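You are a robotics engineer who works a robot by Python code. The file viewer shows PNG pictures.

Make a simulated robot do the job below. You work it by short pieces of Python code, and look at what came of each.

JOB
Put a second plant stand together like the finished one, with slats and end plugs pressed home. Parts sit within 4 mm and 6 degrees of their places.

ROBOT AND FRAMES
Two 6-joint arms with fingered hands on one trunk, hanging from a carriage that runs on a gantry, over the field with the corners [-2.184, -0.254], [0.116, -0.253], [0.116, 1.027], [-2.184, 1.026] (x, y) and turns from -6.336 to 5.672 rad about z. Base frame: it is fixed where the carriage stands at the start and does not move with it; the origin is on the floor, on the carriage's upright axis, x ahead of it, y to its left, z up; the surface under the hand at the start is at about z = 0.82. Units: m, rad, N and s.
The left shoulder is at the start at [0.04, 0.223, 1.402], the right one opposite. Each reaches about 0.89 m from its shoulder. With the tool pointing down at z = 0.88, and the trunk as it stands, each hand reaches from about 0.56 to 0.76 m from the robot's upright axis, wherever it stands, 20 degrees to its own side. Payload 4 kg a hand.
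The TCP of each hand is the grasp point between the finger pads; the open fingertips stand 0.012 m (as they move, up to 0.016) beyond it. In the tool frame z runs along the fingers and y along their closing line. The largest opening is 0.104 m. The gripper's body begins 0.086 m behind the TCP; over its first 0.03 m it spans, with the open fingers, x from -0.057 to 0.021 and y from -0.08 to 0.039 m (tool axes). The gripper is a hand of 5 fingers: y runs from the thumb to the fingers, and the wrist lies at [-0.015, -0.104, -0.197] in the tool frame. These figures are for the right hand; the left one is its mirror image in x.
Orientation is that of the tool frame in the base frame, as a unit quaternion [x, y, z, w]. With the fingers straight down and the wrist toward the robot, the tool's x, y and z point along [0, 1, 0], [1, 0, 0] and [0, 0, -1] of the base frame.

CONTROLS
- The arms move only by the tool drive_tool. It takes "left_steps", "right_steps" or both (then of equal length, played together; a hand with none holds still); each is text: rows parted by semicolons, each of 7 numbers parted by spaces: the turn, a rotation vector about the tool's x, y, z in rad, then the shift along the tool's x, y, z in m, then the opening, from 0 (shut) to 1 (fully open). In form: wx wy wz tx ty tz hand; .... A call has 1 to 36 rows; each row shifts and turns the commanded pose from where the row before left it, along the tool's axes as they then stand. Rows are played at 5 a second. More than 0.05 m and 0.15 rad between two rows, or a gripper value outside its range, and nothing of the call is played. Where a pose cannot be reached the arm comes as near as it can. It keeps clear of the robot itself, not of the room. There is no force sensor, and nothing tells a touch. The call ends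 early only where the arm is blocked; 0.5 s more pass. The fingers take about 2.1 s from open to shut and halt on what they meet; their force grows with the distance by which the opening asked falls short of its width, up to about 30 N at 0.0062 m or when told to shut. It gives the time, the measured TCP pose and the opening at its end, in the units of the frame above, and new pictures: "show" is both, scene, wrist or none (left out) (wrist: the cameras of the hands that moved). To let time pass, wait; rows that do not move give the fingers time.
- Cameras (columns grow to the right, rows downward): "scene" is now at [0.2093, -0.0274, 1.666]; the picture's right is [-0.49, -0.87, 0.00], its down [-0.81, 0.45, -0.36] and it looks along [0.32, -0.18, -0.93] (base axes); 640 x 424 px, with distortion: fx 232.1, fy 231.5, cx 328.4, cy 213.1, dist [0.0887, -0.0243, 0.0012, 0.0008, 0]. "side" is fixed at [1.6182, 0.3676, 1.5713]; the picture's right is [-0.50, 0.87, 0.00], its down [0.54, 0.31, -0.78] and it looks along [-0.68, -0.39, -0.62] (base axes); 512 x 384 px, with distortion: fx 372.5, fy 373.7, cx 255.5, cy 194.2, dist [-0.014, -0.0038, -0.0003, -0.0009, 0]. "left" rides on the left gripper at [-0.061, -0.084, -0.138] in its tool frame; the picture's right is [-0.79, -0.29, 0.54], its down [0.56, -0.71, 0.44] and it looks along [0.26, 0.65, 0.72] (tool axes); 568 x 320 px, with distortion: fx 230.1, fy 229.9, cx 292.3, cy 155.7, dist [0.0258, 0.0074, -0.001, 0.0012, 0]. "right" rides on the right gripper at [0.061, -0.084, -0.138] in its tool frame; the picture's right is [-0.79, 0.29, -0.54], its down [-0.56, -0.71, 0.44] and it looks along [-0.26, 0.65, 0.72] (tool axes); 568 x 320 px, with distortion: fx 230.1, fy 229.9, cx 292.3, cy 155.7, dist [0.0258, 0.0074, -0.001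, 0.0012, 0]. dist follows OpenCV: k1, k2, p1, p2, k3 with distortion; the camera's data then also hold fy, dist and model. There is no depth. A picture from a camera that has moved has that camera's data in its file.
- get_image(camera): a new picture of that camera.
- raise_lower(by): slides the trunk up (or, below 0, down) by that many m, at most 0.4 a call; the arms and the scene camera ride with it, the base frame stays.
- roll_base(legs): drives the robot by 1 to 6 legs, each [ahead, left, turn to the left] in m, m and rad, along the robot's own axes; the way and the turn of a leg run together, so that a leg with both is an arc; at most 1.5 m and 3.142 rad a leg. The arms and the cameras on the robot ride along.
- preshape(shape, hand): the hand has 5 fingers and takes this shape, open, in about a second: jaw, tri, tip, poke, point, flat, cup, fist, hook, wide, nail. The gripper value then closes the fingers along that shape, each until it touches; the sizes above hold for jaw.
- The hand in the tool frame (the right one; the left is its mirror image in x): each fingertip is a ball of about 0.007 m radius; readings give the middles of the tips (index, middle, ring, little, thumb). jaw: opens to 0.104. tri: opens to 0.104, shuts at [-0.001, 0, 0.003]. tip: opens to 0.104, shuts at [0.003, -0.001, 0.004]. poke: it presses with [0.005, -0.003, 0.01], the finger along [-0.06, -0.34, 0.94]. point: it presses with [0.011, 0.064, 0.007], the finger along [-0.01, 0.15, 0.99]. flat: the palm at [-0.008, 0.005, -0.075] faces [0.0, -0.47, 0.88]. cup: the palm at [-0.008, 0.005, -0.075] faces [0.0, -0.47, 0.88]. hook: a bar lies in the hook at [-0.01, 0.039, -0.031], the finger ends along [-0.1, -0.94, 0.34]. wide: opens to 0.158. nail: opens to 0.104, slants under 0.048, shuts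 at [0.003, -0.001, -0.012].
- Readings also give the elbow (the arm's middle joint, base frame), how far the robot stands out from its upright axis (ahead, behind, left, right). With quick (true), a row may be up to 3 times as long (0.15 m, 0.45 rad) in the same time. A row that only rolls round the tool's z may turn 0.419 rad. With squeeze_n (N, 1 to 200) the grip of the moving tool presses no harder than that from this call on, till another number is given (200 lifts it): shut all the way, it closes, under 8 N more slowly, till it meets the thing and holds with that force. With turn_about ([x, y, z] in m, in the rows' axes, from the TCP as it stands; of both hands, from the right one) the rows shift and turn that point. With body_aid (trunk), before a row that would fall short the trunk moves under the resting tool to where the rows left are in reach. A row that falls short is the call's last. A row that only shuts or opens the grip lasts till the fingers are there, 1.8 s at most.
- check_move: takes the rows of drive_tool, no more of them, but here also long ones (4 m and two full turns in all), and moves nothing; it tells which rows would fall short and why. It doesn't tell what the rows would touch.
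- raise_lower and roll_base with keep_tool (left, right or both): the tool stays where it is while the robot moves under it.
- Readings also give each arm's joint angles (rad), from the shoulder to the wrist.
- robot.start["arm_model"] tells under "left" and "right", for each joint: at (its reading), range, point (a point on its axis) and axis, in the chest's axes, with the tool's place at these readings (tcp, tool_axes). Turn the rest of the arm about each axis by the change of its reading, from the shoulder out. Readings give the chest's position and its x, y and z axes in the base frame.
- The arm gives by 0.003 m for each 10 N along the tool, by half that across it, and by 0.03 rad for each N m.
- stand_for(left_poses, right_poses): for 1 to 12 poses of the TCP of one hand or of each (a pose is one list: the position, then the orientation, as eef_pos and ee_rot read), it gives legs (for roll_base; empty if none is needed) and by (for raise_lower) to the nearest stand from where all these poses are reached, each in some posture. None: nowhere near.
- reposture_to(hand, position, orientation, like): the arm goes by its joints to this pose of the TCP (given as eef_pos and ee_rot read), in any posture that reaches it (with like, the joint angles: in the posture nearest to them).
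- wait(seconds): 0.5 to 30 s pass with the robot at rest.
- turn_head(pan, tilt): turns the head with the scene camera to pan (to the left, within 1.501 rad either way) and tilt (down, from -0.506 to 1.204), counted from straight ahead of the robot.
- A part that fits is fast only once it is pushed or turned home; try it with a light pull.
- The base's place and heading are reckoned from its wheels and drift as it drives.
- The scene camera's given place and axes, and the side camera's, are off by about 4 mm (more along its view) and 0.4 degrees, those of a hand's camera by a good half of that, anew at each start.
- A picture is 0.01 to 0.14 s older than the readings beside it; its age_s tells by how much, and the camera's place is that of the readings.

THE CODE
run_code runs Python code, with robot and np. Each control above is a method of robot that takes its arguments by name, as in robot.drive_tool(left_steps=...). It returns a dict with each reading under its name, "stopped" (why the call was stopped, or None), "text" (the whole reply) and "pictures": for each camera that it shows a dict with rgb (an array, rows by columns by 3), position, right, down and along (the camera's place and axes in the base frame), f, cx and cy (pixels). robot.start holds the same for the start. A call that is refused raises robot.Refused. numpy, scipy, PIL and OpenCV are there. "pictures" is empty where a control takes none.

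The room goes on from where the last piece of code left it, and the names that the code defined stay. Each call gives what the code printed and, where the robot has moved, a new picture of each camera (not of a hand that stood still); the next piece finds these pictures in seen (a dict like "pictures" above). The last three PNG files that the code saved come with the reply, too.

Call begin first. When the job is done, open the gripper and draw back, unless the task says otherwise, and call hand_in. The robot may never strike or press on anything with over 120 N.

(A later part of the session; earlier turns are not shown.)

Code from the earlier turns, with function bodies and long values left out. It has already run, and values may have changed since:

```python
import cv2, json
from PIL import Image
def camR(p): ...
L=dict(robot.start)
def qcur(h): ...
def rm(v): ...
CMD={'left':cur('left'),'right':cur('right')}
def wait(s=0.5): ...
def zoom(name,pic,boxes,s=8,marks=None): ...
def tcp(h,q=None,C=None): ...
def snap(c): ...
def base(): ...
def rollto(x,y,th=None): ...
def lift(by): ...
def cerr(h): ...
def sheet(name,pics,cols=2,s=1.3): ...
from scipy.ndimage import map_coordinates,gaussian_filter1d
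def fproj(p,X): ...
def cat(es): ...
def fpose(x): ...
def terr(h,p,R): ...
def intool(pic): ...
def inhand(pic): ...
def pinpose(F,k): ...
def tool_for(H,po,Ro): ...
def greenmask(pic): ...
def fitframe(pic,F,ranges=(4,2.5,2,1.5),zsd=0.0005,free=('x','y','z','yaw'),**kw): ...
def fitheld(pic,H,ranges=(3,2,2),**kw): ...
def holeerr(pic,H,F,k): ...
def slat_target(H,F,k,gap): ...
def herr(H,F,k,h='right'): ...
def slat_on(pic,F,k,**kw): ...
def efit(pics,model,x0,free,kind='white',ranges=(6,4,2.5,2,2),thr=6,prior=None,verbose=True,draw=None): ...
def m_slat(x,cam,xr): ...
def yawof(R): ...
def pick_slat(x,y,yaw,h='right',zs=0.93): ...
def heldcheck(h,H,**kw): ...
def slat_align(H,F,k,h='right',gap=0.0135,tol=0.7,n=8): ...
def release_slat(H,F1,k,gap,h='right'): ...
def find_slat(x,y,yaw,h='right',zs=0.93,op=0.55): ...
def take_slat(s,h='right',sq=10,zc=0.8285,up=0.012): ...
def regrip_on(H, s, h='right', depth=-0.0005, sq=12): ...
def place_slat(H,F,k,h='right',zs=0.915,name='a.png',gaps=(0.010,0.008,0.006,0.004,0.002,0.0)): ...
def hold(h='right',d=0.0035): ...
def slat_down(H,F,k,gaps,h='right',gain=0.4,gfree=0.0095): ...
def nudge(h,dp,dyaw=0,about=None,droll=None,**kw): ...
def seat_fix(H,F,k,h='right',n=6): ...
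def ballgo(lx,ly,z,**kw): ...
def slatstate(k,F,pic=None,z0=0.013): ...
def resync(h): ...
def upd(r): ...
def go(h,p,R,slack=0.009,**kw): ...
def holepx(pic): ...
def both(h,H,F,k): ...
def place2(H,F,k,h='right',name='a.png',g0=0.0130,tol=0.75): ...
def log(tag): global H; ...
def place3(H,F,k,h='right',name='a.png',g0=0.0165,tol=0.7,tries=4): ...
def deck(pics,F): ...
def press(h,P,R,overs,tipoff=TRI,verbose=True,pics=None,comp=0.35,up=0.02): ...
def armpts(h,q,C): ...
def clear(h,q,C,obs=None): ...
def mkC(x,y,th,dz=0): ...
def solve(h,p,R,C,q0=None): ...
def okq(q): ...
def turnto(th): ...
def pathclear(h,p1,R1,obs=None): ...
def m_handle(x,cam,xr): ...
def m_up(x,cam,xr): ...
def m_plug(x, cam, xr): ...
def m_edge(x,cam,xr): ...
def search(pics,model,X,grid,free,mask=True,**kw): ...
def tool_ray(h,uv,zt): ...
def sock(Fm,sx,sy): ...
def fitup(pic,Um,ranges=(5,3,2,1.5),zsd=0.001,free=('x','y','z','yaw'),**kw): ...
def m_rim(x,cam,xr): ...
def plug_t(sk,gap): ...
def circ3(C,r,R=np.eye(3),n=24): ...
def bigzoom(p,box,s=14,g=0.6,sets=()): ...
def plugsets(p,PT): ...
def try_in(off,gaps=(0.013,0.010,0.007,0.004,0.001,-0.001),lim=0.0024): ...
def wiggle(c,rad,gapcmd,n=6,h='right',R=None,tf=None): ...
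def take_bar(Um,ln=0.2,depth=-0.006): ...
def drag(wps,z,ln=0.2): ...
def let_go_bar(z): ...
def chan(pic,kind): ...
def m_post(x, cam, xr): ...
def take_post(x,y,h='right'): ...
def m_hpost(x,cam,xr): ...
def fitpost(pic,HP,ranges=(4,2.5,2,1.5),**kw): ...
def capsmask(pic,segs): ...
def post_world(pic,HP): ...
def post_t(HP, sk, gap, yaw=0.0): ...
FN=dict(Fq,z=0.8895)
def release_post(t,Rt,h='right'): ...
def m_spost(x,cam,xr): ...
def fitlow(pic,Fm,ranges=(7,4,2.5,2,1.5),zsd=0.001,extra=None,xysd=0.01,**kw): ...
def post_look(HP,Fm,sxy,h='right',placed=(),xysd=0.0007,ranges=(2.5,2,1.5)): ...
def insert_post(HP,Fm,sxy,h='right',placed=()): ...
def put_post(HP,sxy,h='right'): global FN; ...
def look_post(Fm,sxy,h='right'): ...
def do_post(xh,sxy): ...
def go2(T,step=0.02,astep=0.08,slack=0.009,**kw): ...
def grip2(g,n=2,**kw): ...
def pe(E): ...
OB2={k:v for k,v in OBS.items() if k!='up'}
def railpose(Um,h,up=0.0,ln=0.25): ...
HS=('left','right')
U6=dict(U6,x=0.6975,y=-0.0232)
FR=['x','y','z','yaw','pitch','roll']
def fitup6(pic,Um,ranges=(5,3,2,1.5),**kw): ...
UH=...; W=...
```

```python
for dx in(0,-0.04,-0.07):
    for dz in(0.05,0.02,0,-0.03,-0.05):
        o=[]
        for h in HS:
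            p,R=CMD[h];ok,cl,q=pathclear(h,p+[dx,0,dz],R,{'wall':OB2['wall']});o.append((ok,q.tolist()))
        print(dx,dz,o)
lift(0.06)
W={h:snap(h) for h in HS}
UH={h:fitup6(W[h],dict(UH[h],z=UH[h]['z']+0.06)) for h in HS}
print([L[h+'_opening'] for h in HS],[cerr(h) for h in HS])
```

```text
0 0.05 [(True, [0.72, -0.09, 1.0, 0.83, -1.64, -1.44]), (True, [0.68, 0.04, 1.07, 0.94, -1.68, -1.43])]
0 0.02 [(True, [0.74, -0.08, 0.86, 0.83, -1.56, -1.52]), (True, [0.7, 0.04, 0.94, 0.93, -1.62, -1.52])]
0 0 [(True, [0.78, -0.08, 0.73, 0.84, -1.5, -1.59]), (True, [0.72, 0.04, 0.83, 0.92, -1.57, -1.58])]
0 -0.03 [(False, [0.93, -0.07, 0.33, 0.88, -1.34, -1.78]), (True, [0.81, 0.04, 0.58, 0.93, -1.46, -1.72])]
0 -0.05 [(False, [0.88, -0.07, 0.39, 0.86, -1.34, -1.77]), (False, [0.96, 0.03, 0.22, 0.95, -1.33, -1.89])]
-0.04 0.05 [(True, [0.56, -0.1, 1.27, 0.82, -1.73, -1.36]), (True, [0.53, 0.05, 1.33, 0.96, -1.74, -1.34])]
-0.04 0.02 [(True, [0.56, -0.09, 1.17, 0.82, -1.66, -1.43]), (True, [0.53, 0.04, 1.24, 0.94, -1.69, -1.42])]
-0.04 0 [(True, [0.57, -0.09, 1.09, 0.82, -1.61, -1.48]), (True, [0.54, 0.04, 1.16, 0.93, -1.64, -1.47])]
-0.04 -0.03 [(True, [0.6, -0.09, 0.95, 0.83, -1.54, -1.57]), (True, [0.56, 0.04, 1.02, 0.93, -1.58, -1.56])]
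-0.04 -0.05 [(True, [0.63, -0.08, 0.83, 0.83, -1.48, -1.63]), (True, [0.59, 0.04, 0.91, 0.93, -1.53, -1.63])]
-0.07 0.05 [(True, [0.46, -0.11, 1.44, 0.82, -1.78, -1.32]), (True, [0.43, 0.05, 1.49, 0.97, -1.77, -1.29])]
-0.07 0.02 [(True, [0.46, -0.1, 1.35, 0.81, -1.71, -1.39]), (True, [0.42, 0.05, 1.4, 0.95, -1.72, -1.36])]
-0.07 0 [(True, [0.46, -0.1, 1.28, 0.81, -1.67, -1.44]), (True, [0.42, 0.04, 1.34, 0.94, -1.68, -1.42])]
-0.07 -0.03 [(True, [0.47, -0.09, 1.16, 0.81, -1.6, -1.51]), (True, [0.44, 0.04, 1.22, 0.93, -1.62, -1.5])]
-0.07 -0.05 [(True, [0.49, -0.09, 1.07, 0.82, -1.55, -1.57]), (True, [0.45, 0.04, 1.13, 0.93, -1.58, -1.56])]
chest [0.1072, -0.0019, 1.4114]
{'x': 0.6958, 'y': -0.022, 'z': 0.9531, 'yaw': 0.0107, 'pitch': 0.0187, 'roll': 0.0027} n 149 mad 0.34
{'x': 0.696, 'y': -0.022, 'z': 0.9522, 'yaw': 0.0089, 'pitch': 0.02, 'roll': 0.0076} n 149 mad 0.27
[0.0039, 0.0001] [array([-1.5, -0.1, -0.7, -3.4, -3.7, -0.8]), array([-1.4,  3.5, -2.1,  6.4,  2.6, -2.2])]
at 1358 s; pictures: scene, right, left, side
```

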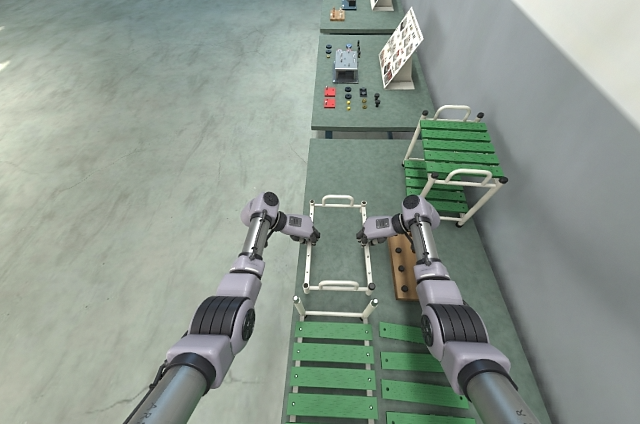

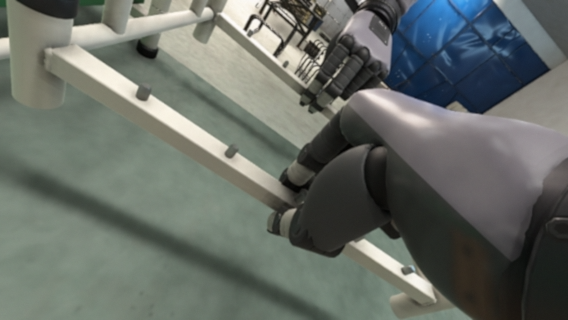

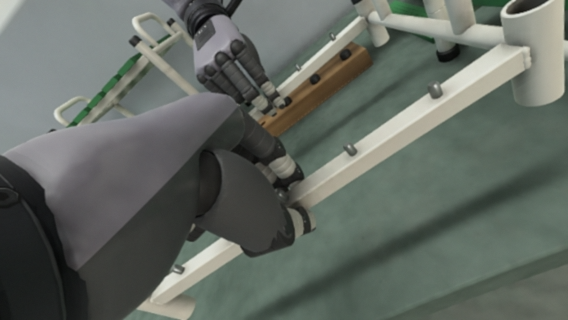

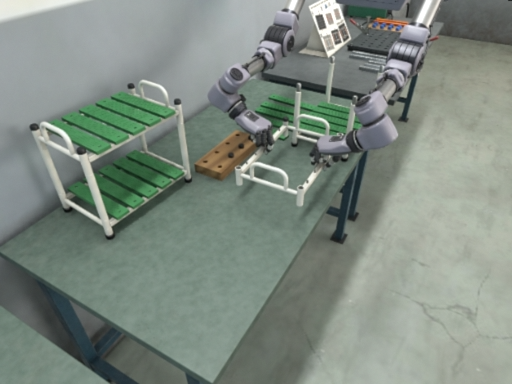

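```python
def rigid2(dp,rot=(0,0,0),about=None,step=0.01,astep=0.02,slack=0.012):
    Wm=rm(np.array(rot,float));c=0.5*(CMD['left'][0]+CMD['right'][0]) if about is None else np.array(about)
    return go2({h:(c+Wm@(CMD[h][0]-c)+np.array(dp),Wm@CMD[h][1]) for h in HS},step=step,astep=astep,slack=slack)
def relU(h,Um):
    p,R=tcp(h);o,Ro=fpose(Um);return R.T@(o-p),R.T@Ro
def predU(h):
    p,R=tcp(h);o=p+R@REL[h][0];Ro=R@REL[h][1]
    from scipy.spatial.transform import Rotation as Rot
    yw,pt,rl=Rot.from_matrix(Ro).as_euler('ZYX');return dict(U6,x=o[0],y=o[1],z=o[2],yaw=yw,pitch=pt,roll=rl)
REL={h:relU(h,UH[h]) for h in HS}
def look2(verbose=True):
    global W,UH
    W={h:snap(h) for h in HS};UH={h:fitup6(W[h],predU(h),verbose=verbose) for h in HS}
    for h in HS:
        assert UH[h]['_n']>90 and UH[h]['_mad']<0.6
        REL[h]=relU(h,UH[h])
    if verbose: print([L[h+'_opening'] for h in HS],[cerr(h) for h in HS])
lift(0.175);look2()
pe(rigid2([0,0,0.03],rot=(0,-0.015,0)));look2()
pe(rigid2([-0.05,0,0.0]));look2()
```

```text
chest [0.1089, -0.0025, 1.586]
{'x': 0.6979, 'y': -0.0236, 'z': 1.1289, 'yaw': 0.0067, 'pitch': 0.0182, 'roll': 0.0065} n 152 mad 0.35
{'x': 0.6981, 'y': -0.0229, 'z': 1.1274, 'yaw': 0.0071, 'pitch': 0.0235, 'roll': 0.008} n 149 mad 0.25
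[0.0038, 0.0001] [array([-0.8, -1.1,  0.8, -3. , -6.7, -2.9]), array([-1.2,  3.6, -1.7,  6.4,  3.1, -3.5])]
{'left': [-1.7, -1.4, 0.0, -8.4, -6.0, -3.0], 'right': [-0.8, 2.3, -0.8, 7.1, 1.5, -3.0]}
{'x': 0.6968, 'y': -0.0233, 'z': 1.1589, 'yaw': 0.0107, 'pitch': 0.0009, 'roll': -0.0017} n 152 mad 0.33
{'x': 0.6975, 'y': -0.0238, 'z': 1.1575, 'yaw': 0.0105, 'pitch': 0.003, 'roll': 0.0001} n 142 mad 0.23
[0.0035, 0.0001] [array([-1.7, -1.4,  0. , -8.4, -6. , -3. ]), array([-0.8,  2.3, -0.8,  7.1,  1.5, -3. ])]
{'left': [-2.7, 0.4, -0.3, -7.3, -4.7, -1.6], 'right': [-0.3, 3.7, -0.4, 9.5, 1.8, -2.0]}
{'x': 0.647, 'y': -0.0216, 'z': 1.1586, 'yaw': 0.0195, 'pitch': 0.004, 'roll': -0.0021} n 159 mad 0.36
{'x': 0.6472, 'y': -0.0224, 'z': 1.1579, 'yaw': 0.0202, 'pitch': 0.0043, 'roll': -0.0004} n 145 mad 0.22
[0.0035, 0.0001] [array([-2.7,  0.4, -0.3, -7.3, -4.7, -1.6]), array([-0.3,  3.7, -0.4,  9.5,  1.8, -2. ])]
at 1364 s; pictures: scene, right, left, side
```

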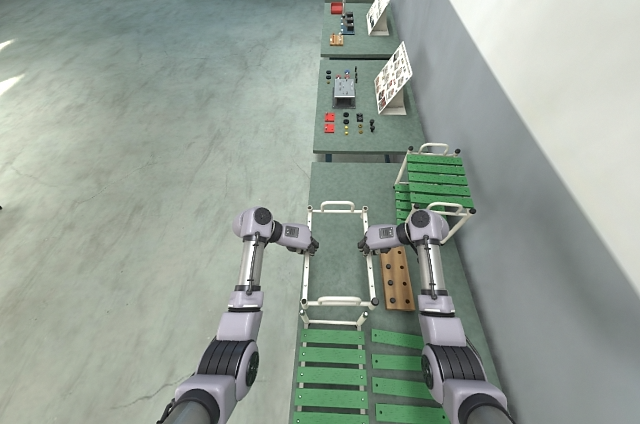

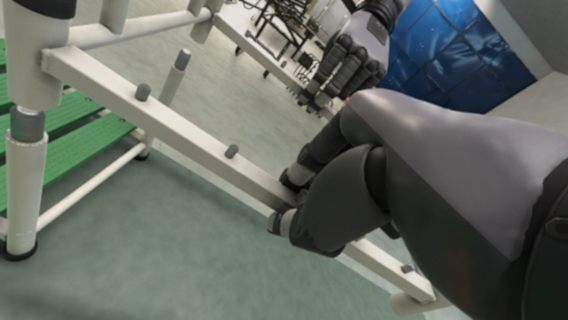

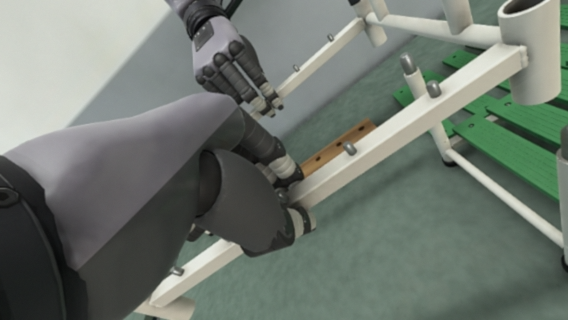

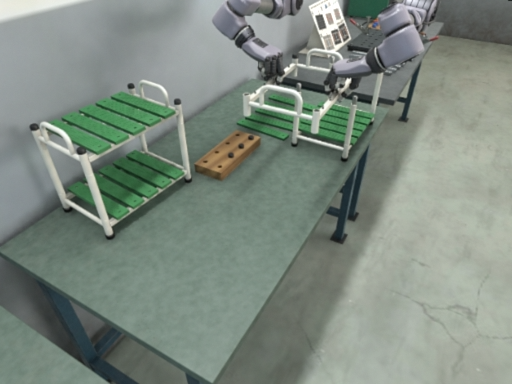

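```python
b=base();print(b)
rollto(b[0]-0.333,b[1]+0.0245,b[2]-0.026)
print([cerr(h) for h in HS])
for h in HS: resync(h)
wait(0.5);look2()
sheet('a.png',[W['left'],W['right']],1,2.2)
```

```text
[ 0.1089 -0.0025  0.0228]
base [-0.2266  0.0228 -0.0078] [-0.2245, 0.0217, -0.011]
[array([-2.2,  0.9,  0.7, -1.7, -5.4, -3.2]), array([-0.1,  3.7, -0.1,  9.6,  2.1, -3.2])]
{'x': 0.3095, 'y': -0.013, 'z': 1.16, 'yaw': -0.0119, 'pitch': -0.0001, 'roll': -0.0021} n 156 mad 0.39
{'x': 0.3097, 'y': -0.0137, 'z': 1.158, 'yaw': -0.0117, 'pitch': 0.0036, 'roll': -0.0008} n 148 mad 0.32
[0.0034, 0.0001] [array([-1.3, -0.8, -0.2, -3.9,  1.1, -0.6]), array([-1.3,  0.2, -0.9,  1. ,  2. ,  0.4])]
at 1367 s; pictures: scene, right, left, side, a.png
```

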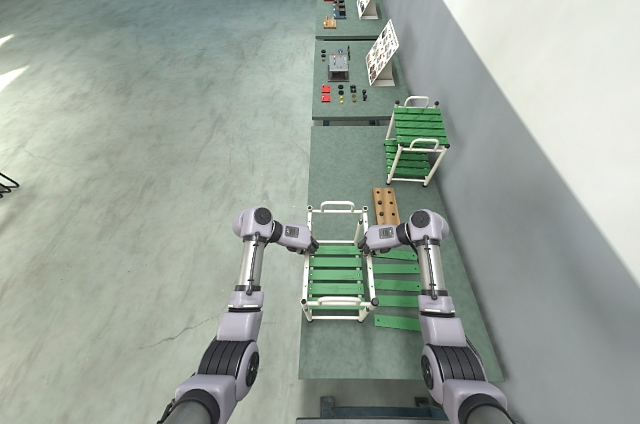

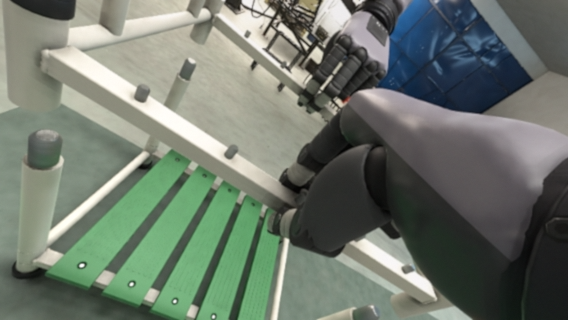

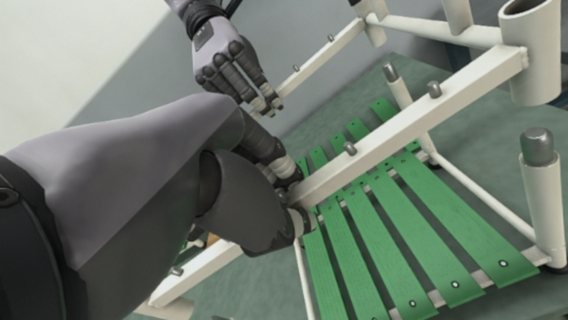

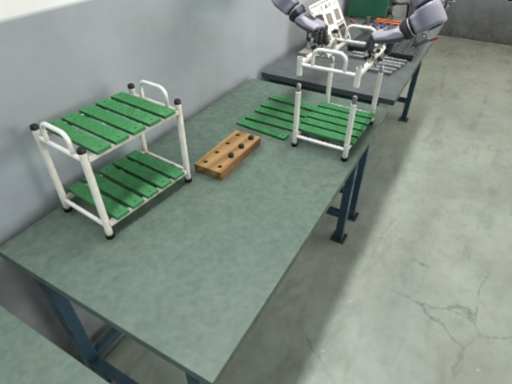

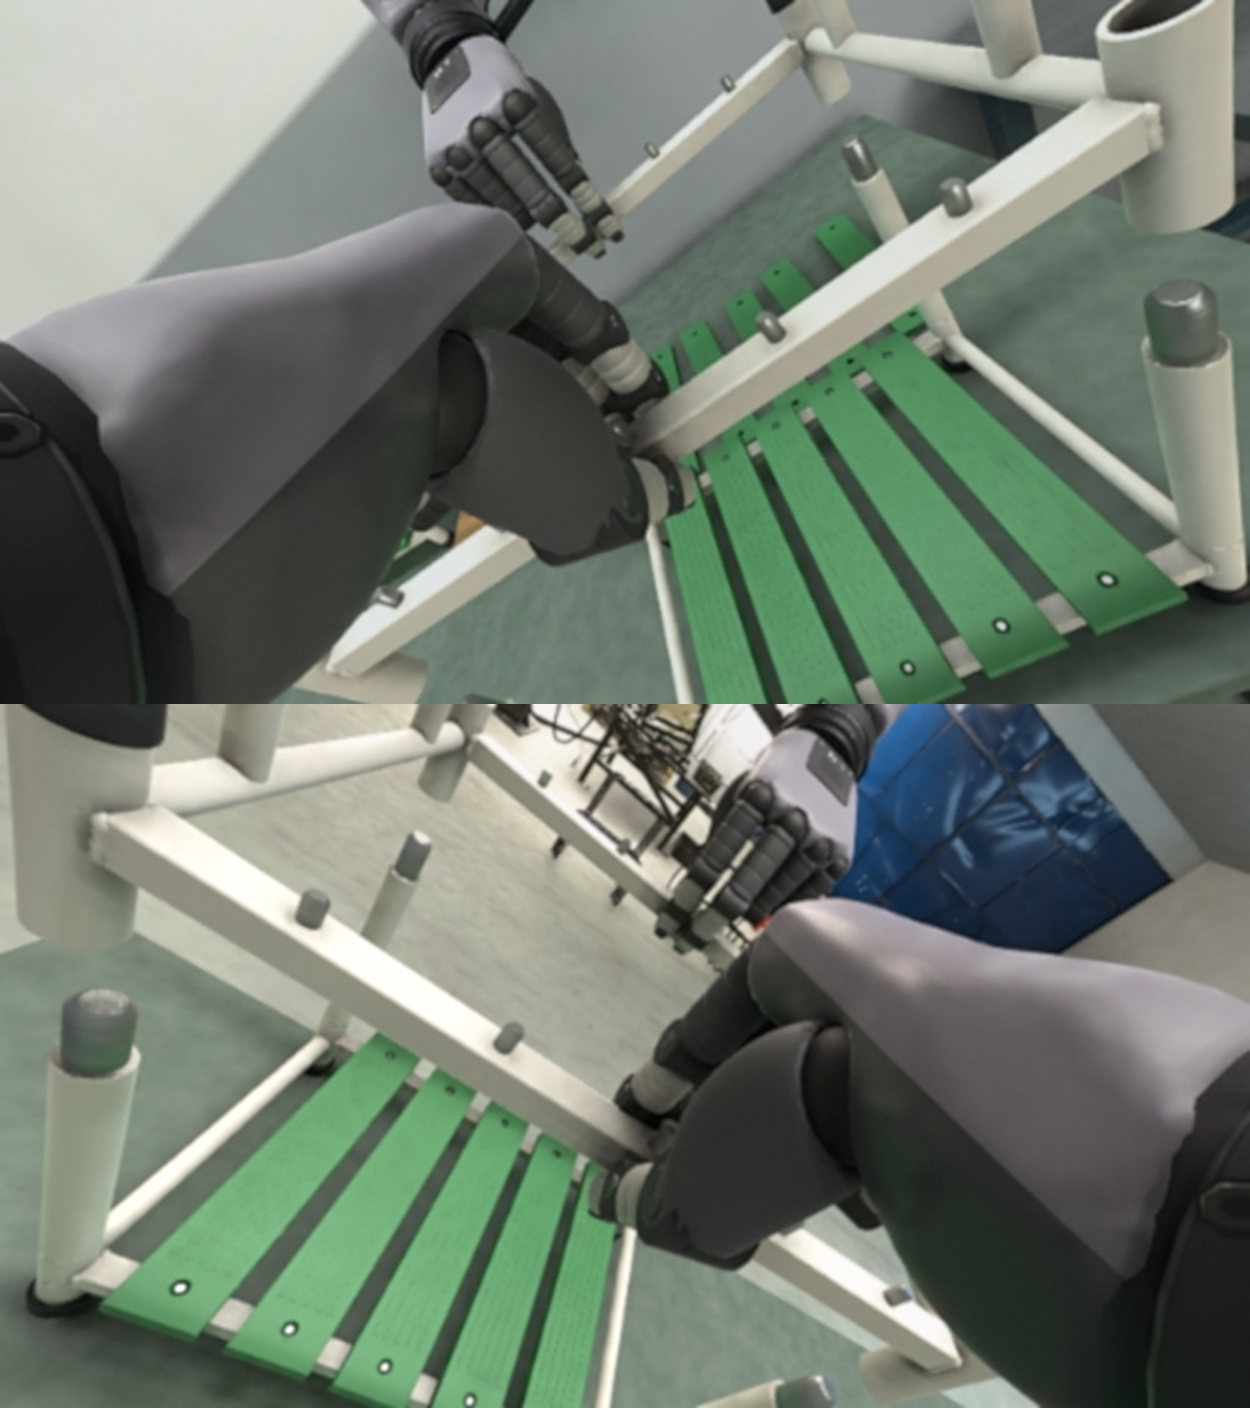

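```python
def strip(pic,XY,z0=0.98,z1=1.17,half=0.024,res=0.00025):
    C=np.array(pic['position']);d=np.r_[np.array(XY)[:2]-C[:2],0];dist=np.linalg.norm(d);d/=dist;n=np.array([d[1],-d[0],0])
    us=np.arange(-half,half+1e-9,res);zs=np.arange(z1,z0-1e-9,-res)
    P=np.r_[XY[:2],0]+us[None,:,None]*n+zs[:,None,None]*np.array([0,0,1.])
    pic['_R']=camR(pic);uv=fproj(pic,P.reshape(-1,3)).reshape(len(zs),len(us),2).astype(np.float32)
    im=cv2.remap(pic['rgb'],uv[...,0],uv[...,1],cv2.INTER_CUBIC,borderValue=(255,0,255))
    return im,us,zs,n,dist
VIEWS=[('left',-1,1),('left',-1,-1),('left',1,1),('right',-1,-1),('right',-1,1),('right',1,-1)]
def strips(Fm,name='a.png',z0=0.98,z1=1.17):
    out=[]
    for h,sx,sy in VIEWS:
        im,us,zs,n,dist=strip(W[h],sock(Fm,sx,sy),z0,z1);im=im.copy()
        for u in(-0.0097,0.0097):
            j=int(round((u-us[0])/0.00025));im[::6,j]=(255,0,0)
        cv2.putText(im,'%s %d %d'%(h[0],sx,sy),(2,14),0,0.5,(255,255,0),1)
        out.append(np.pad(im,((0,0),(0,6),(0,0))))
    Image.fromarray(np.hstack(out)).save(name)
strips(FN)
for h,sx,sy in VIEWS: print(h,sx,sy,strip(W[h],sock(FN,sx,sy))[3:])
```

```text
left -1 1 (array([-0.7643,  0.6448,  0.    ]), np.float64(0.14859902228484645))
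left -1 -1 (array([-0.9551,  0.2963,  0.    ]), np.float64(0.32832020173006216))
left 1 1 (array([-0.4594, -0.8882,  0.    ]), np.float64(0.25237580875108157))
right -1 -1 (array([0.7811, 0.6244, 0.    ]), np.float64(0.14363972548685625))
right -1 1 (array([0.9623, 0.2719, 0.    ]), np.float64(0.3244166169318438))
right 1 -1 (array([ 0.4305, -0.9026,  0.    ]), np.float64(0.2551560678842503))
at 1367 s; pictures: a.png
```

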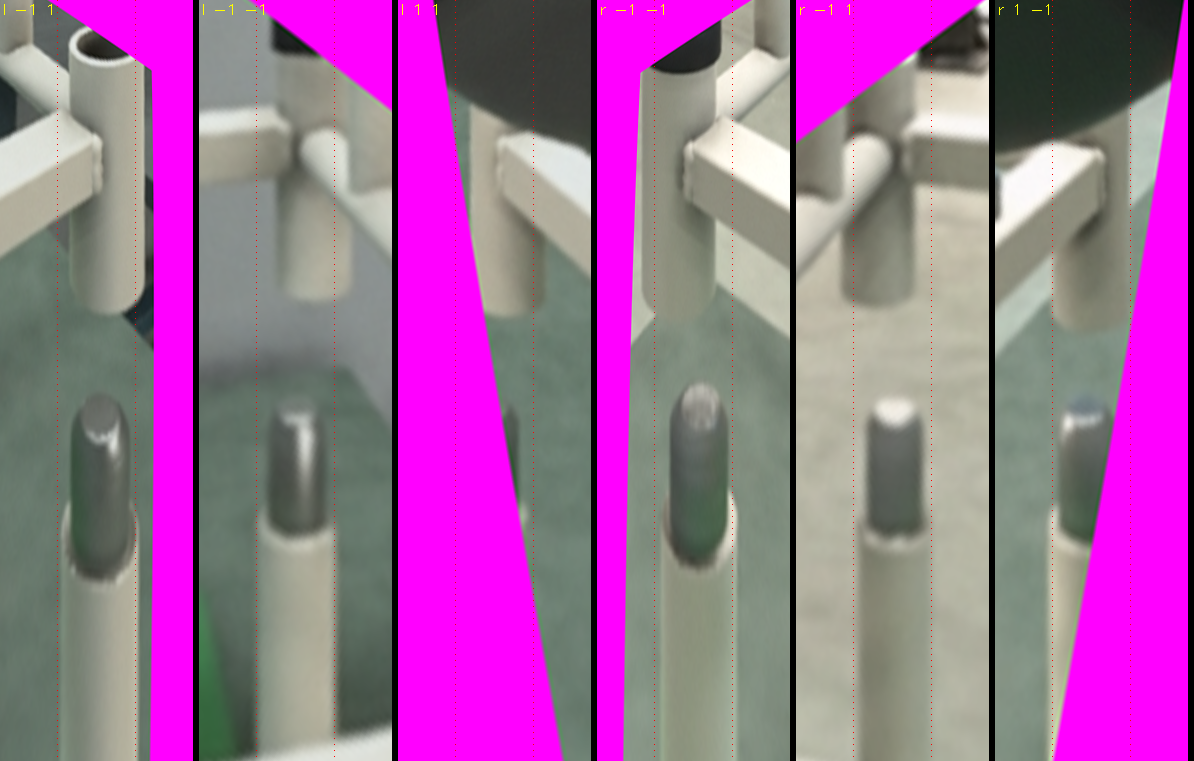

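```python
def band_centre(im,us,zs,za,zb,u0,r=0.0096,win=0.003):
    b=im[(zs>=za)&(zs<=zb)].astype(float);bad=((b[...,0]>215)&(b[...,1]<120)).any(axis=0)
    bad=np.convolve(bad,np.ones(13),'same')>0
    pr=b.mean(axis=0);g=np.linalg.norm(gaussian_filter1d(pr,2,axis=0,order=1),axis=1);g[bad]=0
    cs=np.arange(u0-win,u0+win,0.00005)
    sc=np.sqrt(np.interp(cs-r,us,g,0,0))+np.sqrt(np.interp(cs+r,us,g,0,0))
    return cs[np.argmax(sc)],sc.max()
def corners(Fm,name='a.png',use=VIEWS,z0=1.0,z1=1.135,pb=(1.008,1.024)):
    out=[];A=[];B=[];Ua={k:0.5*(UH['left'][k]+UH['right'][k]) for k in FR}
    o,R=fpose(Ua);tb={(sx,sy):o+R@[sx*.16,sy*.1,-0.06] for sx in(1,-1) for sy in(1,-1)}
    for h,sx,sy in VIEWS:
        S=sock(Fm,sx,sy);im,us,zs,n,dist=strip(W[h],S,z0,z1);im=im.copy();t=tb[sx,sy]
        up,s1=band_centre(im,us,zs,*pb,0.0);ut,s2=band_centre(im,us,zs,t[2]+0.003,t[2]+0.012,(t-S)@n+up*0.5,win=0.0025)
        if (h,sx,sy) in use and min(s1,s2)>0.8:
            A.append([n[0],n[1],-n[0]*sy*0.1+n[1]*sx*0.16]);B.append(ut-up)
        for u,za,zb,col in((up,*pb,(0,0,255)),(ut,t[2]+0.003,t[2]+0.012,(255,0,0))):
            for sd in(-1,1):
                j=int(round((u+sd*0.0096-us[0])/0.00025))
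                if 0<=j<len(us): im[(zs>=za)&(zs<=zb),j]=col
        cv2.putText(im,'%s %d %d: %.1f'%(h[0],sx,sy,(ut-up)*1000),(2,14),0,0.5,(255,255,0),1)
        out.append(np.pad(im,((0,0),(0,6),(0,0))))
    Image.fromarray(np.hstack(out)).save(name)
    A=np.array(A);B=np.array(B);x=np.linalg.lstsq(A,B,rcond=None)[0]
    print('offset mm,mrad',(x*1000).round(1),'meas',(B*1000).round(1),'res',((A@x-B)*1000).round(1),'bottoms',{k:round(v[2],4) for k,v in tb.items()})
    return x,tb
pe(rigid2([0.0043,0.0026,-0.018],rot=(0,0,0.004),step=0.005));look2()
x,tb=corners(FN)
```

```text
{'left': [-0.0, -0.3, -0.9, -3.6, 0.9, -4.9], 'right': [-0.8, 0.7, 0.5, 1.8, -0.1, -3.5]}
{'x': 0.3144, 'y': -0.0097, 'z': 1.1416, 'yaw': -0.0148, 'pitch': -0.0002, 'roll': -0.0032} n 156 mad 0.36
{'x': 0.3151, 'y': -0.0107, 'z': 1.1413, 'yaw': -0.0151, 'pitch': 0.0005, 'roll': -0.0018} n 152 mad 0.32
[0.0034, 0.0001] [array([-0. , -0.3, -0.9, -3.6,  0.9, -4.9]), array([-0.8,  0.7,  0.5,  1.8, -0.1, -3.5])]
offset mm,mrad [ 0.3 -0.1 -8.2] meas [0.  0.7 1.  0.3 1.6 0.7] res [-0.1  0.2 -0.3  0.1 -0.2  0.3] bottoms {(1, 1): np.float64(1.0812), (1, -1): np.float64(1.0817), (-1, 1): np.float64(1.0813), (-1, -1): np.float64(1.0818)}
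at 1369 s; pictures: scene, right, left, side, a.png
```

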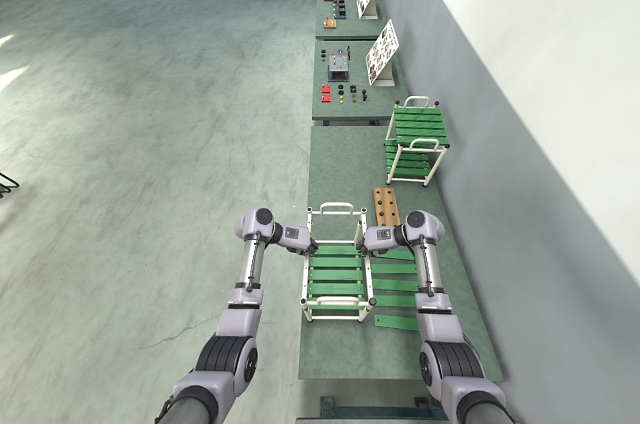

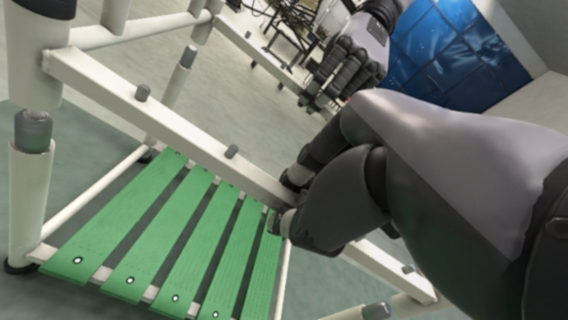

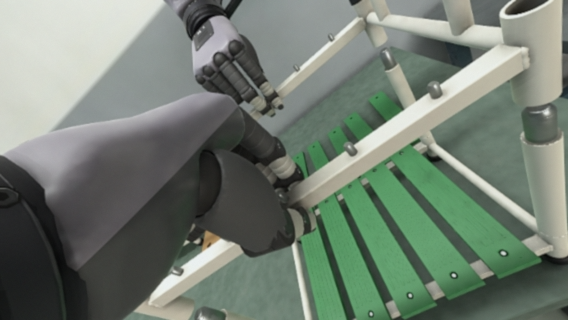

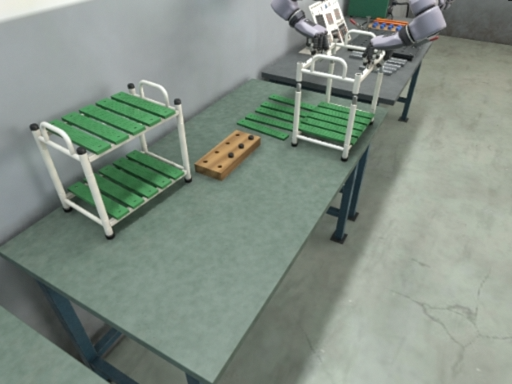

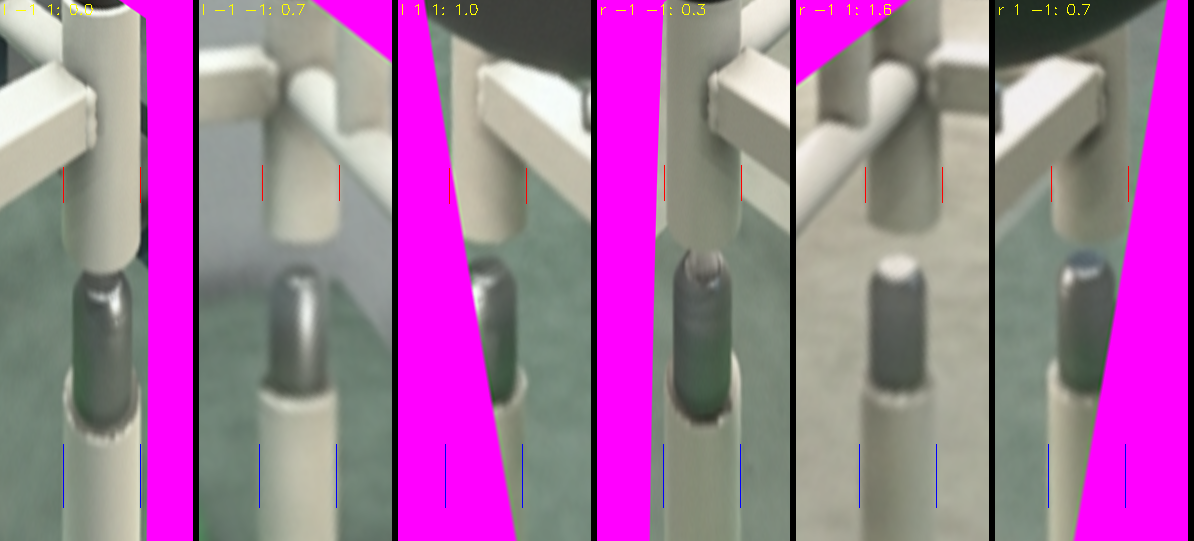

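```python
pe(rigid2([-0.0003,0.0,-0.007],rot=(0,0,0.009),step=0.003));look2()
x,tb=corners(FN)
if abs(x[2])>0.003 or np.abs(x[:2]).max()>0.0008:
    pe(rigid2([-x[0]*0.8,-x[1]*0.8,-0.002],rot=(0,0,-x[2]*0.8),step=0.002));look2()
    x,tb=corners(FN)
```

```text
{'left': [0.5, 0.0, 0.2, -1.5, 0.4, 2.2], 'right': [1.6, 1.7, 1.5, 5.1, -0.9, -3.2]}
{'x': 0.3156, 'y': -0.0094, 'z': 1.1357, 'yaw': 0.004, 'pitch': 0.0012, 'roll': -0.0036} n 156 mad 0.33
{'x': 0.3164, 'y': -0.0096, 'z': 1.1355, 'yaw': 0.0045, 'pitch': 0.0028, 'roll': -0.0005} n 152 mad 0.31
[0.0034, 0.0001] [array([ 0.5,  0. ,  0.2, -1.5,  0.4,  2.2]), array([ 1.6,  1.7,  1.5,  5.1, -0.9, -3.2])]
offset mm,mrad [1.1 0.4 8.5] meas [-0.5 -2.3 -1.5  1.4 -0.3 -0.5] res [-0.3  0.2 -0.2 -0.5  0.3 -0.3] bottoms {(1, 1): np.float64(1.0751), (1, -1): np.float64(1.0755), (-1, 1): np.float64(1.0757), (-1, -1): np.float64(1.0761)}
{'left': [0.6, -0.2, 0.1, -4.7, 1.5, -1.3], 'right': [0.6, 0.7, 0.7, 3.3, 1.5, 3.9]}
{'x': 0.3144, 'y': -0.01, 'z': 1.1336, 'yaw': -0.006, 'pitch': 0.0001, 'roll': -0.0028} n 156 mad 0.37
{'x': 0.3146, 'y': -0.0109, 'z': 1.1325, 'yaw': -0.0046, 'pitch': 0.0031, 'roll': -0.0031} n 151 mad 0.32
[0.0034, 0.0001] [array([ 0.6, -0.2,  0.1, -4.7,  1.5, -1.3]), array([0.6, 0.7, 0.7, 3.3, 1.5, 3.9])]
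offset mm,mrad [0.3 0.1 1.2] meas [-0.2 -0.5 -0.2  0.   0.3 -0.2] res [-0.   0.1 -0.1  0.2 -0.2  0.2] bottoms {(1, 1): np.float64(1.0725), (1, -1): np.float64(1.0731), (-1, 1): np.float64(1.073), (-1, -1): np.float64(1.0736)}
at 1373 s; pictures: scene, right, left, side, a.png
```

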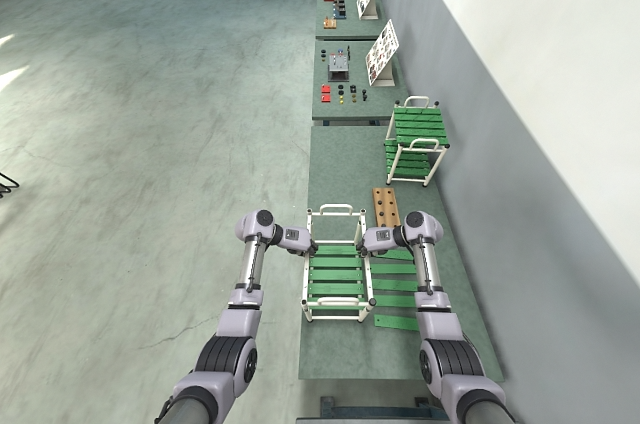

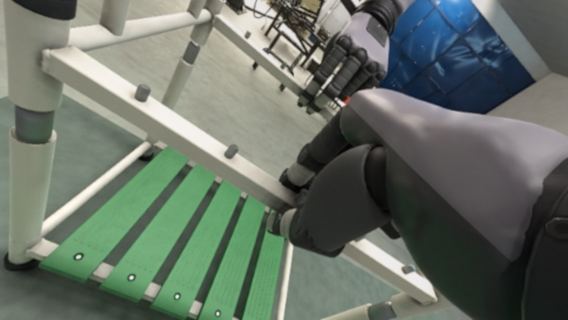

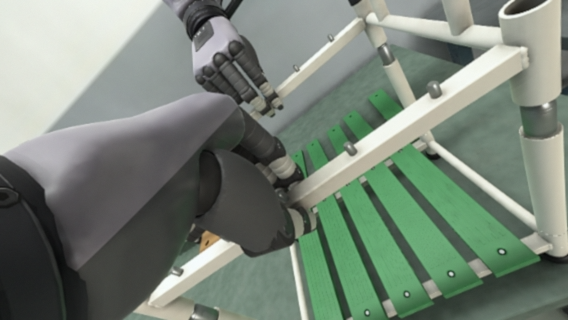

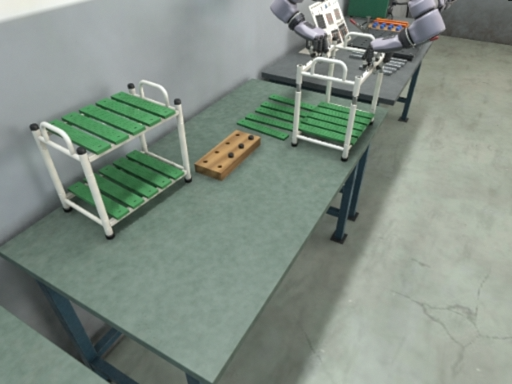

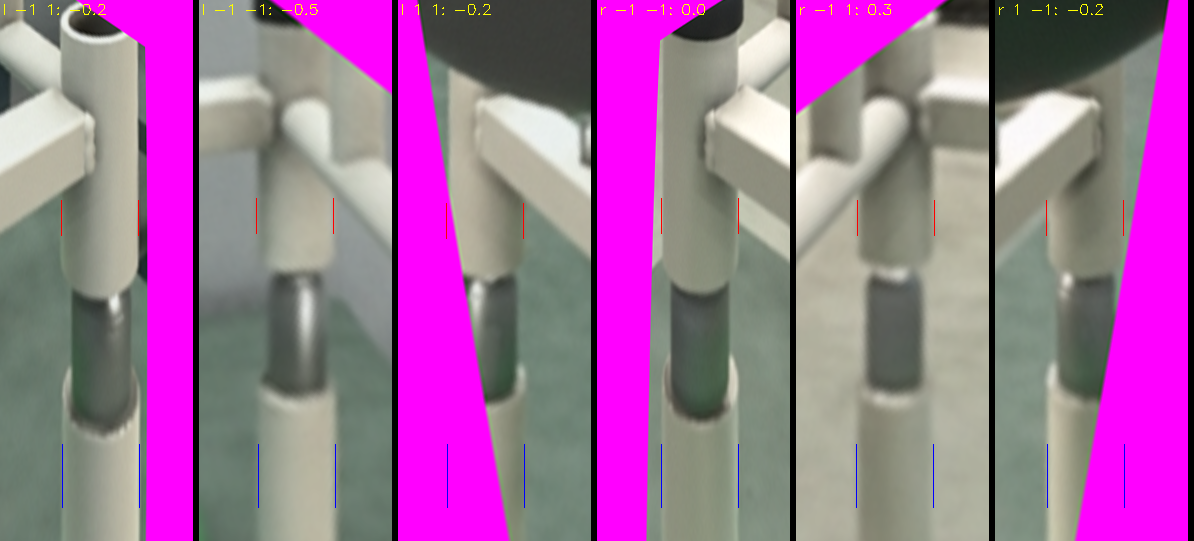

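```python
for i in range(6):
    E=rigid2([0,0,-0.004],step=0.0015);look2()
    if max(E[h][2] for h in HS)>0.003 or abs(UH['right']['pitch'])>0.02: break
x,tb=corners(FN)
```

```text
{'x': 0.3134, 'y': -0.0109, 'z': 1.1294, 'yaw': -0.0075, 'pitch': 0.0023, 'roll': -0.0029} n 156 mad 0.34
{'x': 0.3142, 'y': -0.0108, 'z': 1.1281, 'yaw': -0.0066, 'pitch': 0.0036, 'roll': -0.0009} n 149 mad 0.29
[0.0034, 0.0001] [array([-0.3, -1. ,  0. , -7.1,  2.8, -2.6]), array([-0.1,  0.8,  0.1,  4.3,  3.1,  2.6])]
{'x': 0.3141, 'y': -0.011, 'z': 1.1257, 'yaw': -0.0072, 'pitch': -0.004, 'roll': -0.0004} n 158 mad 0.41
{'x': 0.3147, 'y': -0.011, 'z': 1.1252, 'yaw': -0.0071, 'pitch': -0.0027, 'roll': 0.0027} n 151 mad 0.31
[0.0037, 0.0001] [array([ 0.4, -1. ,  0.5, -5.8,  0.8, -0.4]), array([ 0.6,  0.8,  0.8,  5.1, -0.7,  3.1])]
{'x': 0.3146, 'y': -0.0114, 'z': 1.1225, 'yaw': -0.008, 'pitch': -0.0028, 'roll': 0.0005} n 155 mad 0.41
{'x': 0.3144, 'y': -0.0122, 'z': 1.1209, 'yaw': -0.008, 'pitch': -0.0001, 'roll': 0.0002} n 150 mad 0.33
[0.0037, 0.0001] [array([ 1.1, -1.4,  1.1, -6. ,  1.4, -1. ]), array([ 0.2, -0.6,  0.8,  4. ,  0.1,  2.3])]
{'x': 0.3149, 'y': -0.0109, 'z': 1.1176, 'yaw': -0.0058, 'pitch': 0.0031, 'roll': -0.0049} n 158 mad 0.37
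{'x': 0.3151, 'y': -0.0115, 'z': 1.1162, 'yaw': -0.0061, 'pitch': 0.0045, 'roll': -0.0042} n 147 mad 0.27
[0.0037, 0.0001] [array([ 1.1, -1. , -0.2, -6.3,  3. , -1.2]), array([0.9, 0.1, 0.5, 3.7, 2.5, 1.8])]
{'x': 0.3145, 'y': -0.0107, 'z': 1.1139, 'yaw': -0.0099, 'pitch': 0.0013, 'roll': -0.0021} n 155 mad 0.42
{'x': 0.315, 'y': -0.0116, 'z': 1.1136, 'yaw': -0.0093, 'pitch': 0.0019, 'roll': -0.0019} n 147 mad 0.29
[0.0036, 0.0001] [array([ 1.1, -0.9,  0.3, -4.4,  2.8, -1.4]), array([0.5, 0.1, 1.7, 3.9, 1.4, 3.1])]
{'x': 0.3147, 'y': -0.0112, 'z': 1.1102, 'yaw': -0.009, 'pitch': 0.0026, 'roll': -0.0068} n 156 mad 0.36
{'x': 0.3158, 'y': -0.0114, 'z': 1.1093, 'yaw': -0.0089, 'pitch': 0.0022, 'roll': -0.0047} n 149 mad 0.27
[0.0036, 0.0001] [array([ 1.2, -1.7,  0.2, -6.3,  3.6, -1.9]), array([1.4, 0.5, 1.7, 2.3, 1.2, 1.9])]
offset mm,mrad [ 0.2 -0.   1. ] meas [-0.4 -0.3  0.3 -0.1  0.3 -0.7] res [ 0.3  0.1 -0.4  0.1 -0.3  0.6] bottoms {(1, 1): np.float64(1.0488), (1, -1): np.float64(1.05), (-1, 1): np.float64(1.0496), (-1, -1): np.float64(1.0507)}
at 1381 s; pictures: scene, right, left, side, a.png
```

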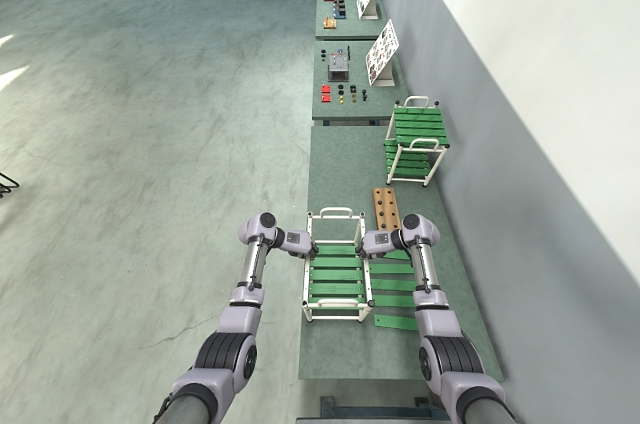

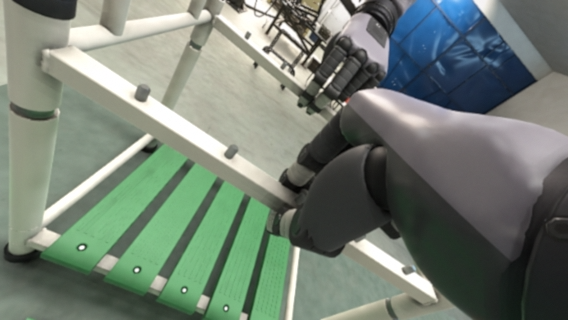

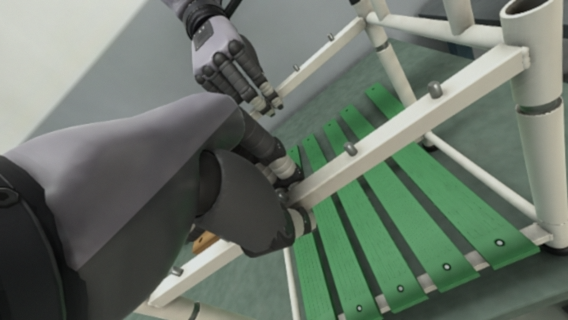

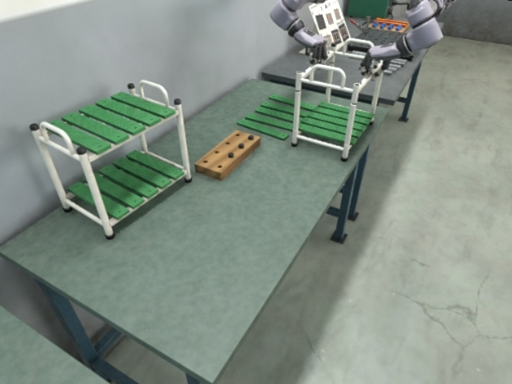

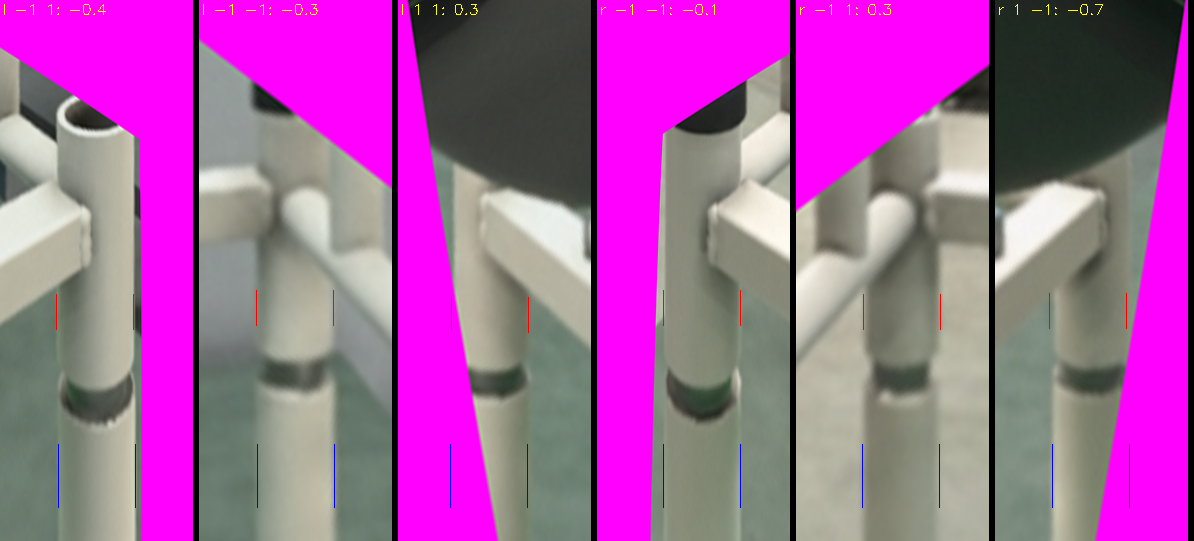

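```python
for i in range(4):
    E=rigid2([0,0,-0.0035],step=0.0015);look2()
    if min(E[h][2] for h in HS)>0.003 or abs(UH['right']['pitch'])>0.02: break
x,tb=corners(FN)
for h in HS: print(h,L[h+'_fingertips'][0],L[h+'_fingertips'][1],L[h+'_fingertips'][4],L[h+'_opening'],cerr(h),qcur(h).round(2))
```

```text
{'x': 0.315, 'y': -0.0117, 'z': 1.1068, 'yaw': -0.0077, 'pitch': -0.0006, 'roll': -0.002} n 158 mad 0.33
{'x': 0.3156, 'y': -0.011, 'z': 1.106, 'yaw': -0.0073, 'pitch': -0.0009, 'roll': 0.0004} n 150 mad 0.27
[0.0036, 0.0001] [array([ 1.4, -2. ,  0.7, -6.3,  1.9, -1.4]), array([ 1.4,  0.9,  1.3,  4.6, -0.4,  3.1])]
{'x': 0.3145, 'y': -0.0109, 'z': 1.1036, 'yaw': -0.0155, 'pitch': -0.0045, 'roll': -0.0031} n 153 mad 0.35
{'x': 0.3147, 'y': -0.0111, 'z': 1.1027, 'yaw': -0.0133, 'pitch': -0.0036, 'roll': -0.0002} n 149 mad 0.27
[0.0036, 0.0001] [array([ 1.8, -1.3,  0.9, -6.2,  2.4, -2.3]), array([0. , 0.8, 1.4, 4.8, 1. , 3.2])]
{'x': 0.3154, 'y': -0.0109, 'z': 1.1033, 'yaw': -0.0113, 'pitch': -0.0037, 'roll': -0.0068} n 152 mad 0.36
{'x': 0.3155, 'y': -0.0112, 'z': 1.1018, 'yaw': -0.0099, 'pitch': -0.0018, 'roll': -0.0051} n 148 mad 0.29
[0.0032, 0.0001] [array([ 1.9, -1.5,  3. , -2.3, -0.2, -0.5]), array([1.2, 0.4, 4. , 2.9, 1. , 3. ])]
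offset mm,mrad [0.1 0.3 1.1] meas [ 0.2 -0.3 -0.7 -0.5  0.5 -0.5] res [-0.1  0.1  0.3  0.7 -0.5  0.1] bottoms {(1, 1): np.float64(1.0424), (1, -1): np.float64(1.0435), (-1, 1): np.float64(1.0415), (-1, -1): np.float64(1.0427)}
left [-0.006, 0.0077, 0.004] [0.01, 0.0079, 0.0039] [0.0015, -0.0125, 0.0026] 0.0032 [ 1.9 -1.5  3.  -2.3 -0.2 -0.5] [ 0.55 -0.08  1.05  0.83 -1.56 -1.55]
right [0.0057, 0.0049, 0.0037] [-0.0105, 0.0052, 0.006] [0.0002, -0.0157, 0.0024] 0.0001 [1.2 0.4 4.  2.9 1.  3. ] [ 0.53  0.03  1.08  0.94 -1.58 -1.55]
at 1386 s; pictures: scene, right, left, side, a.png
```

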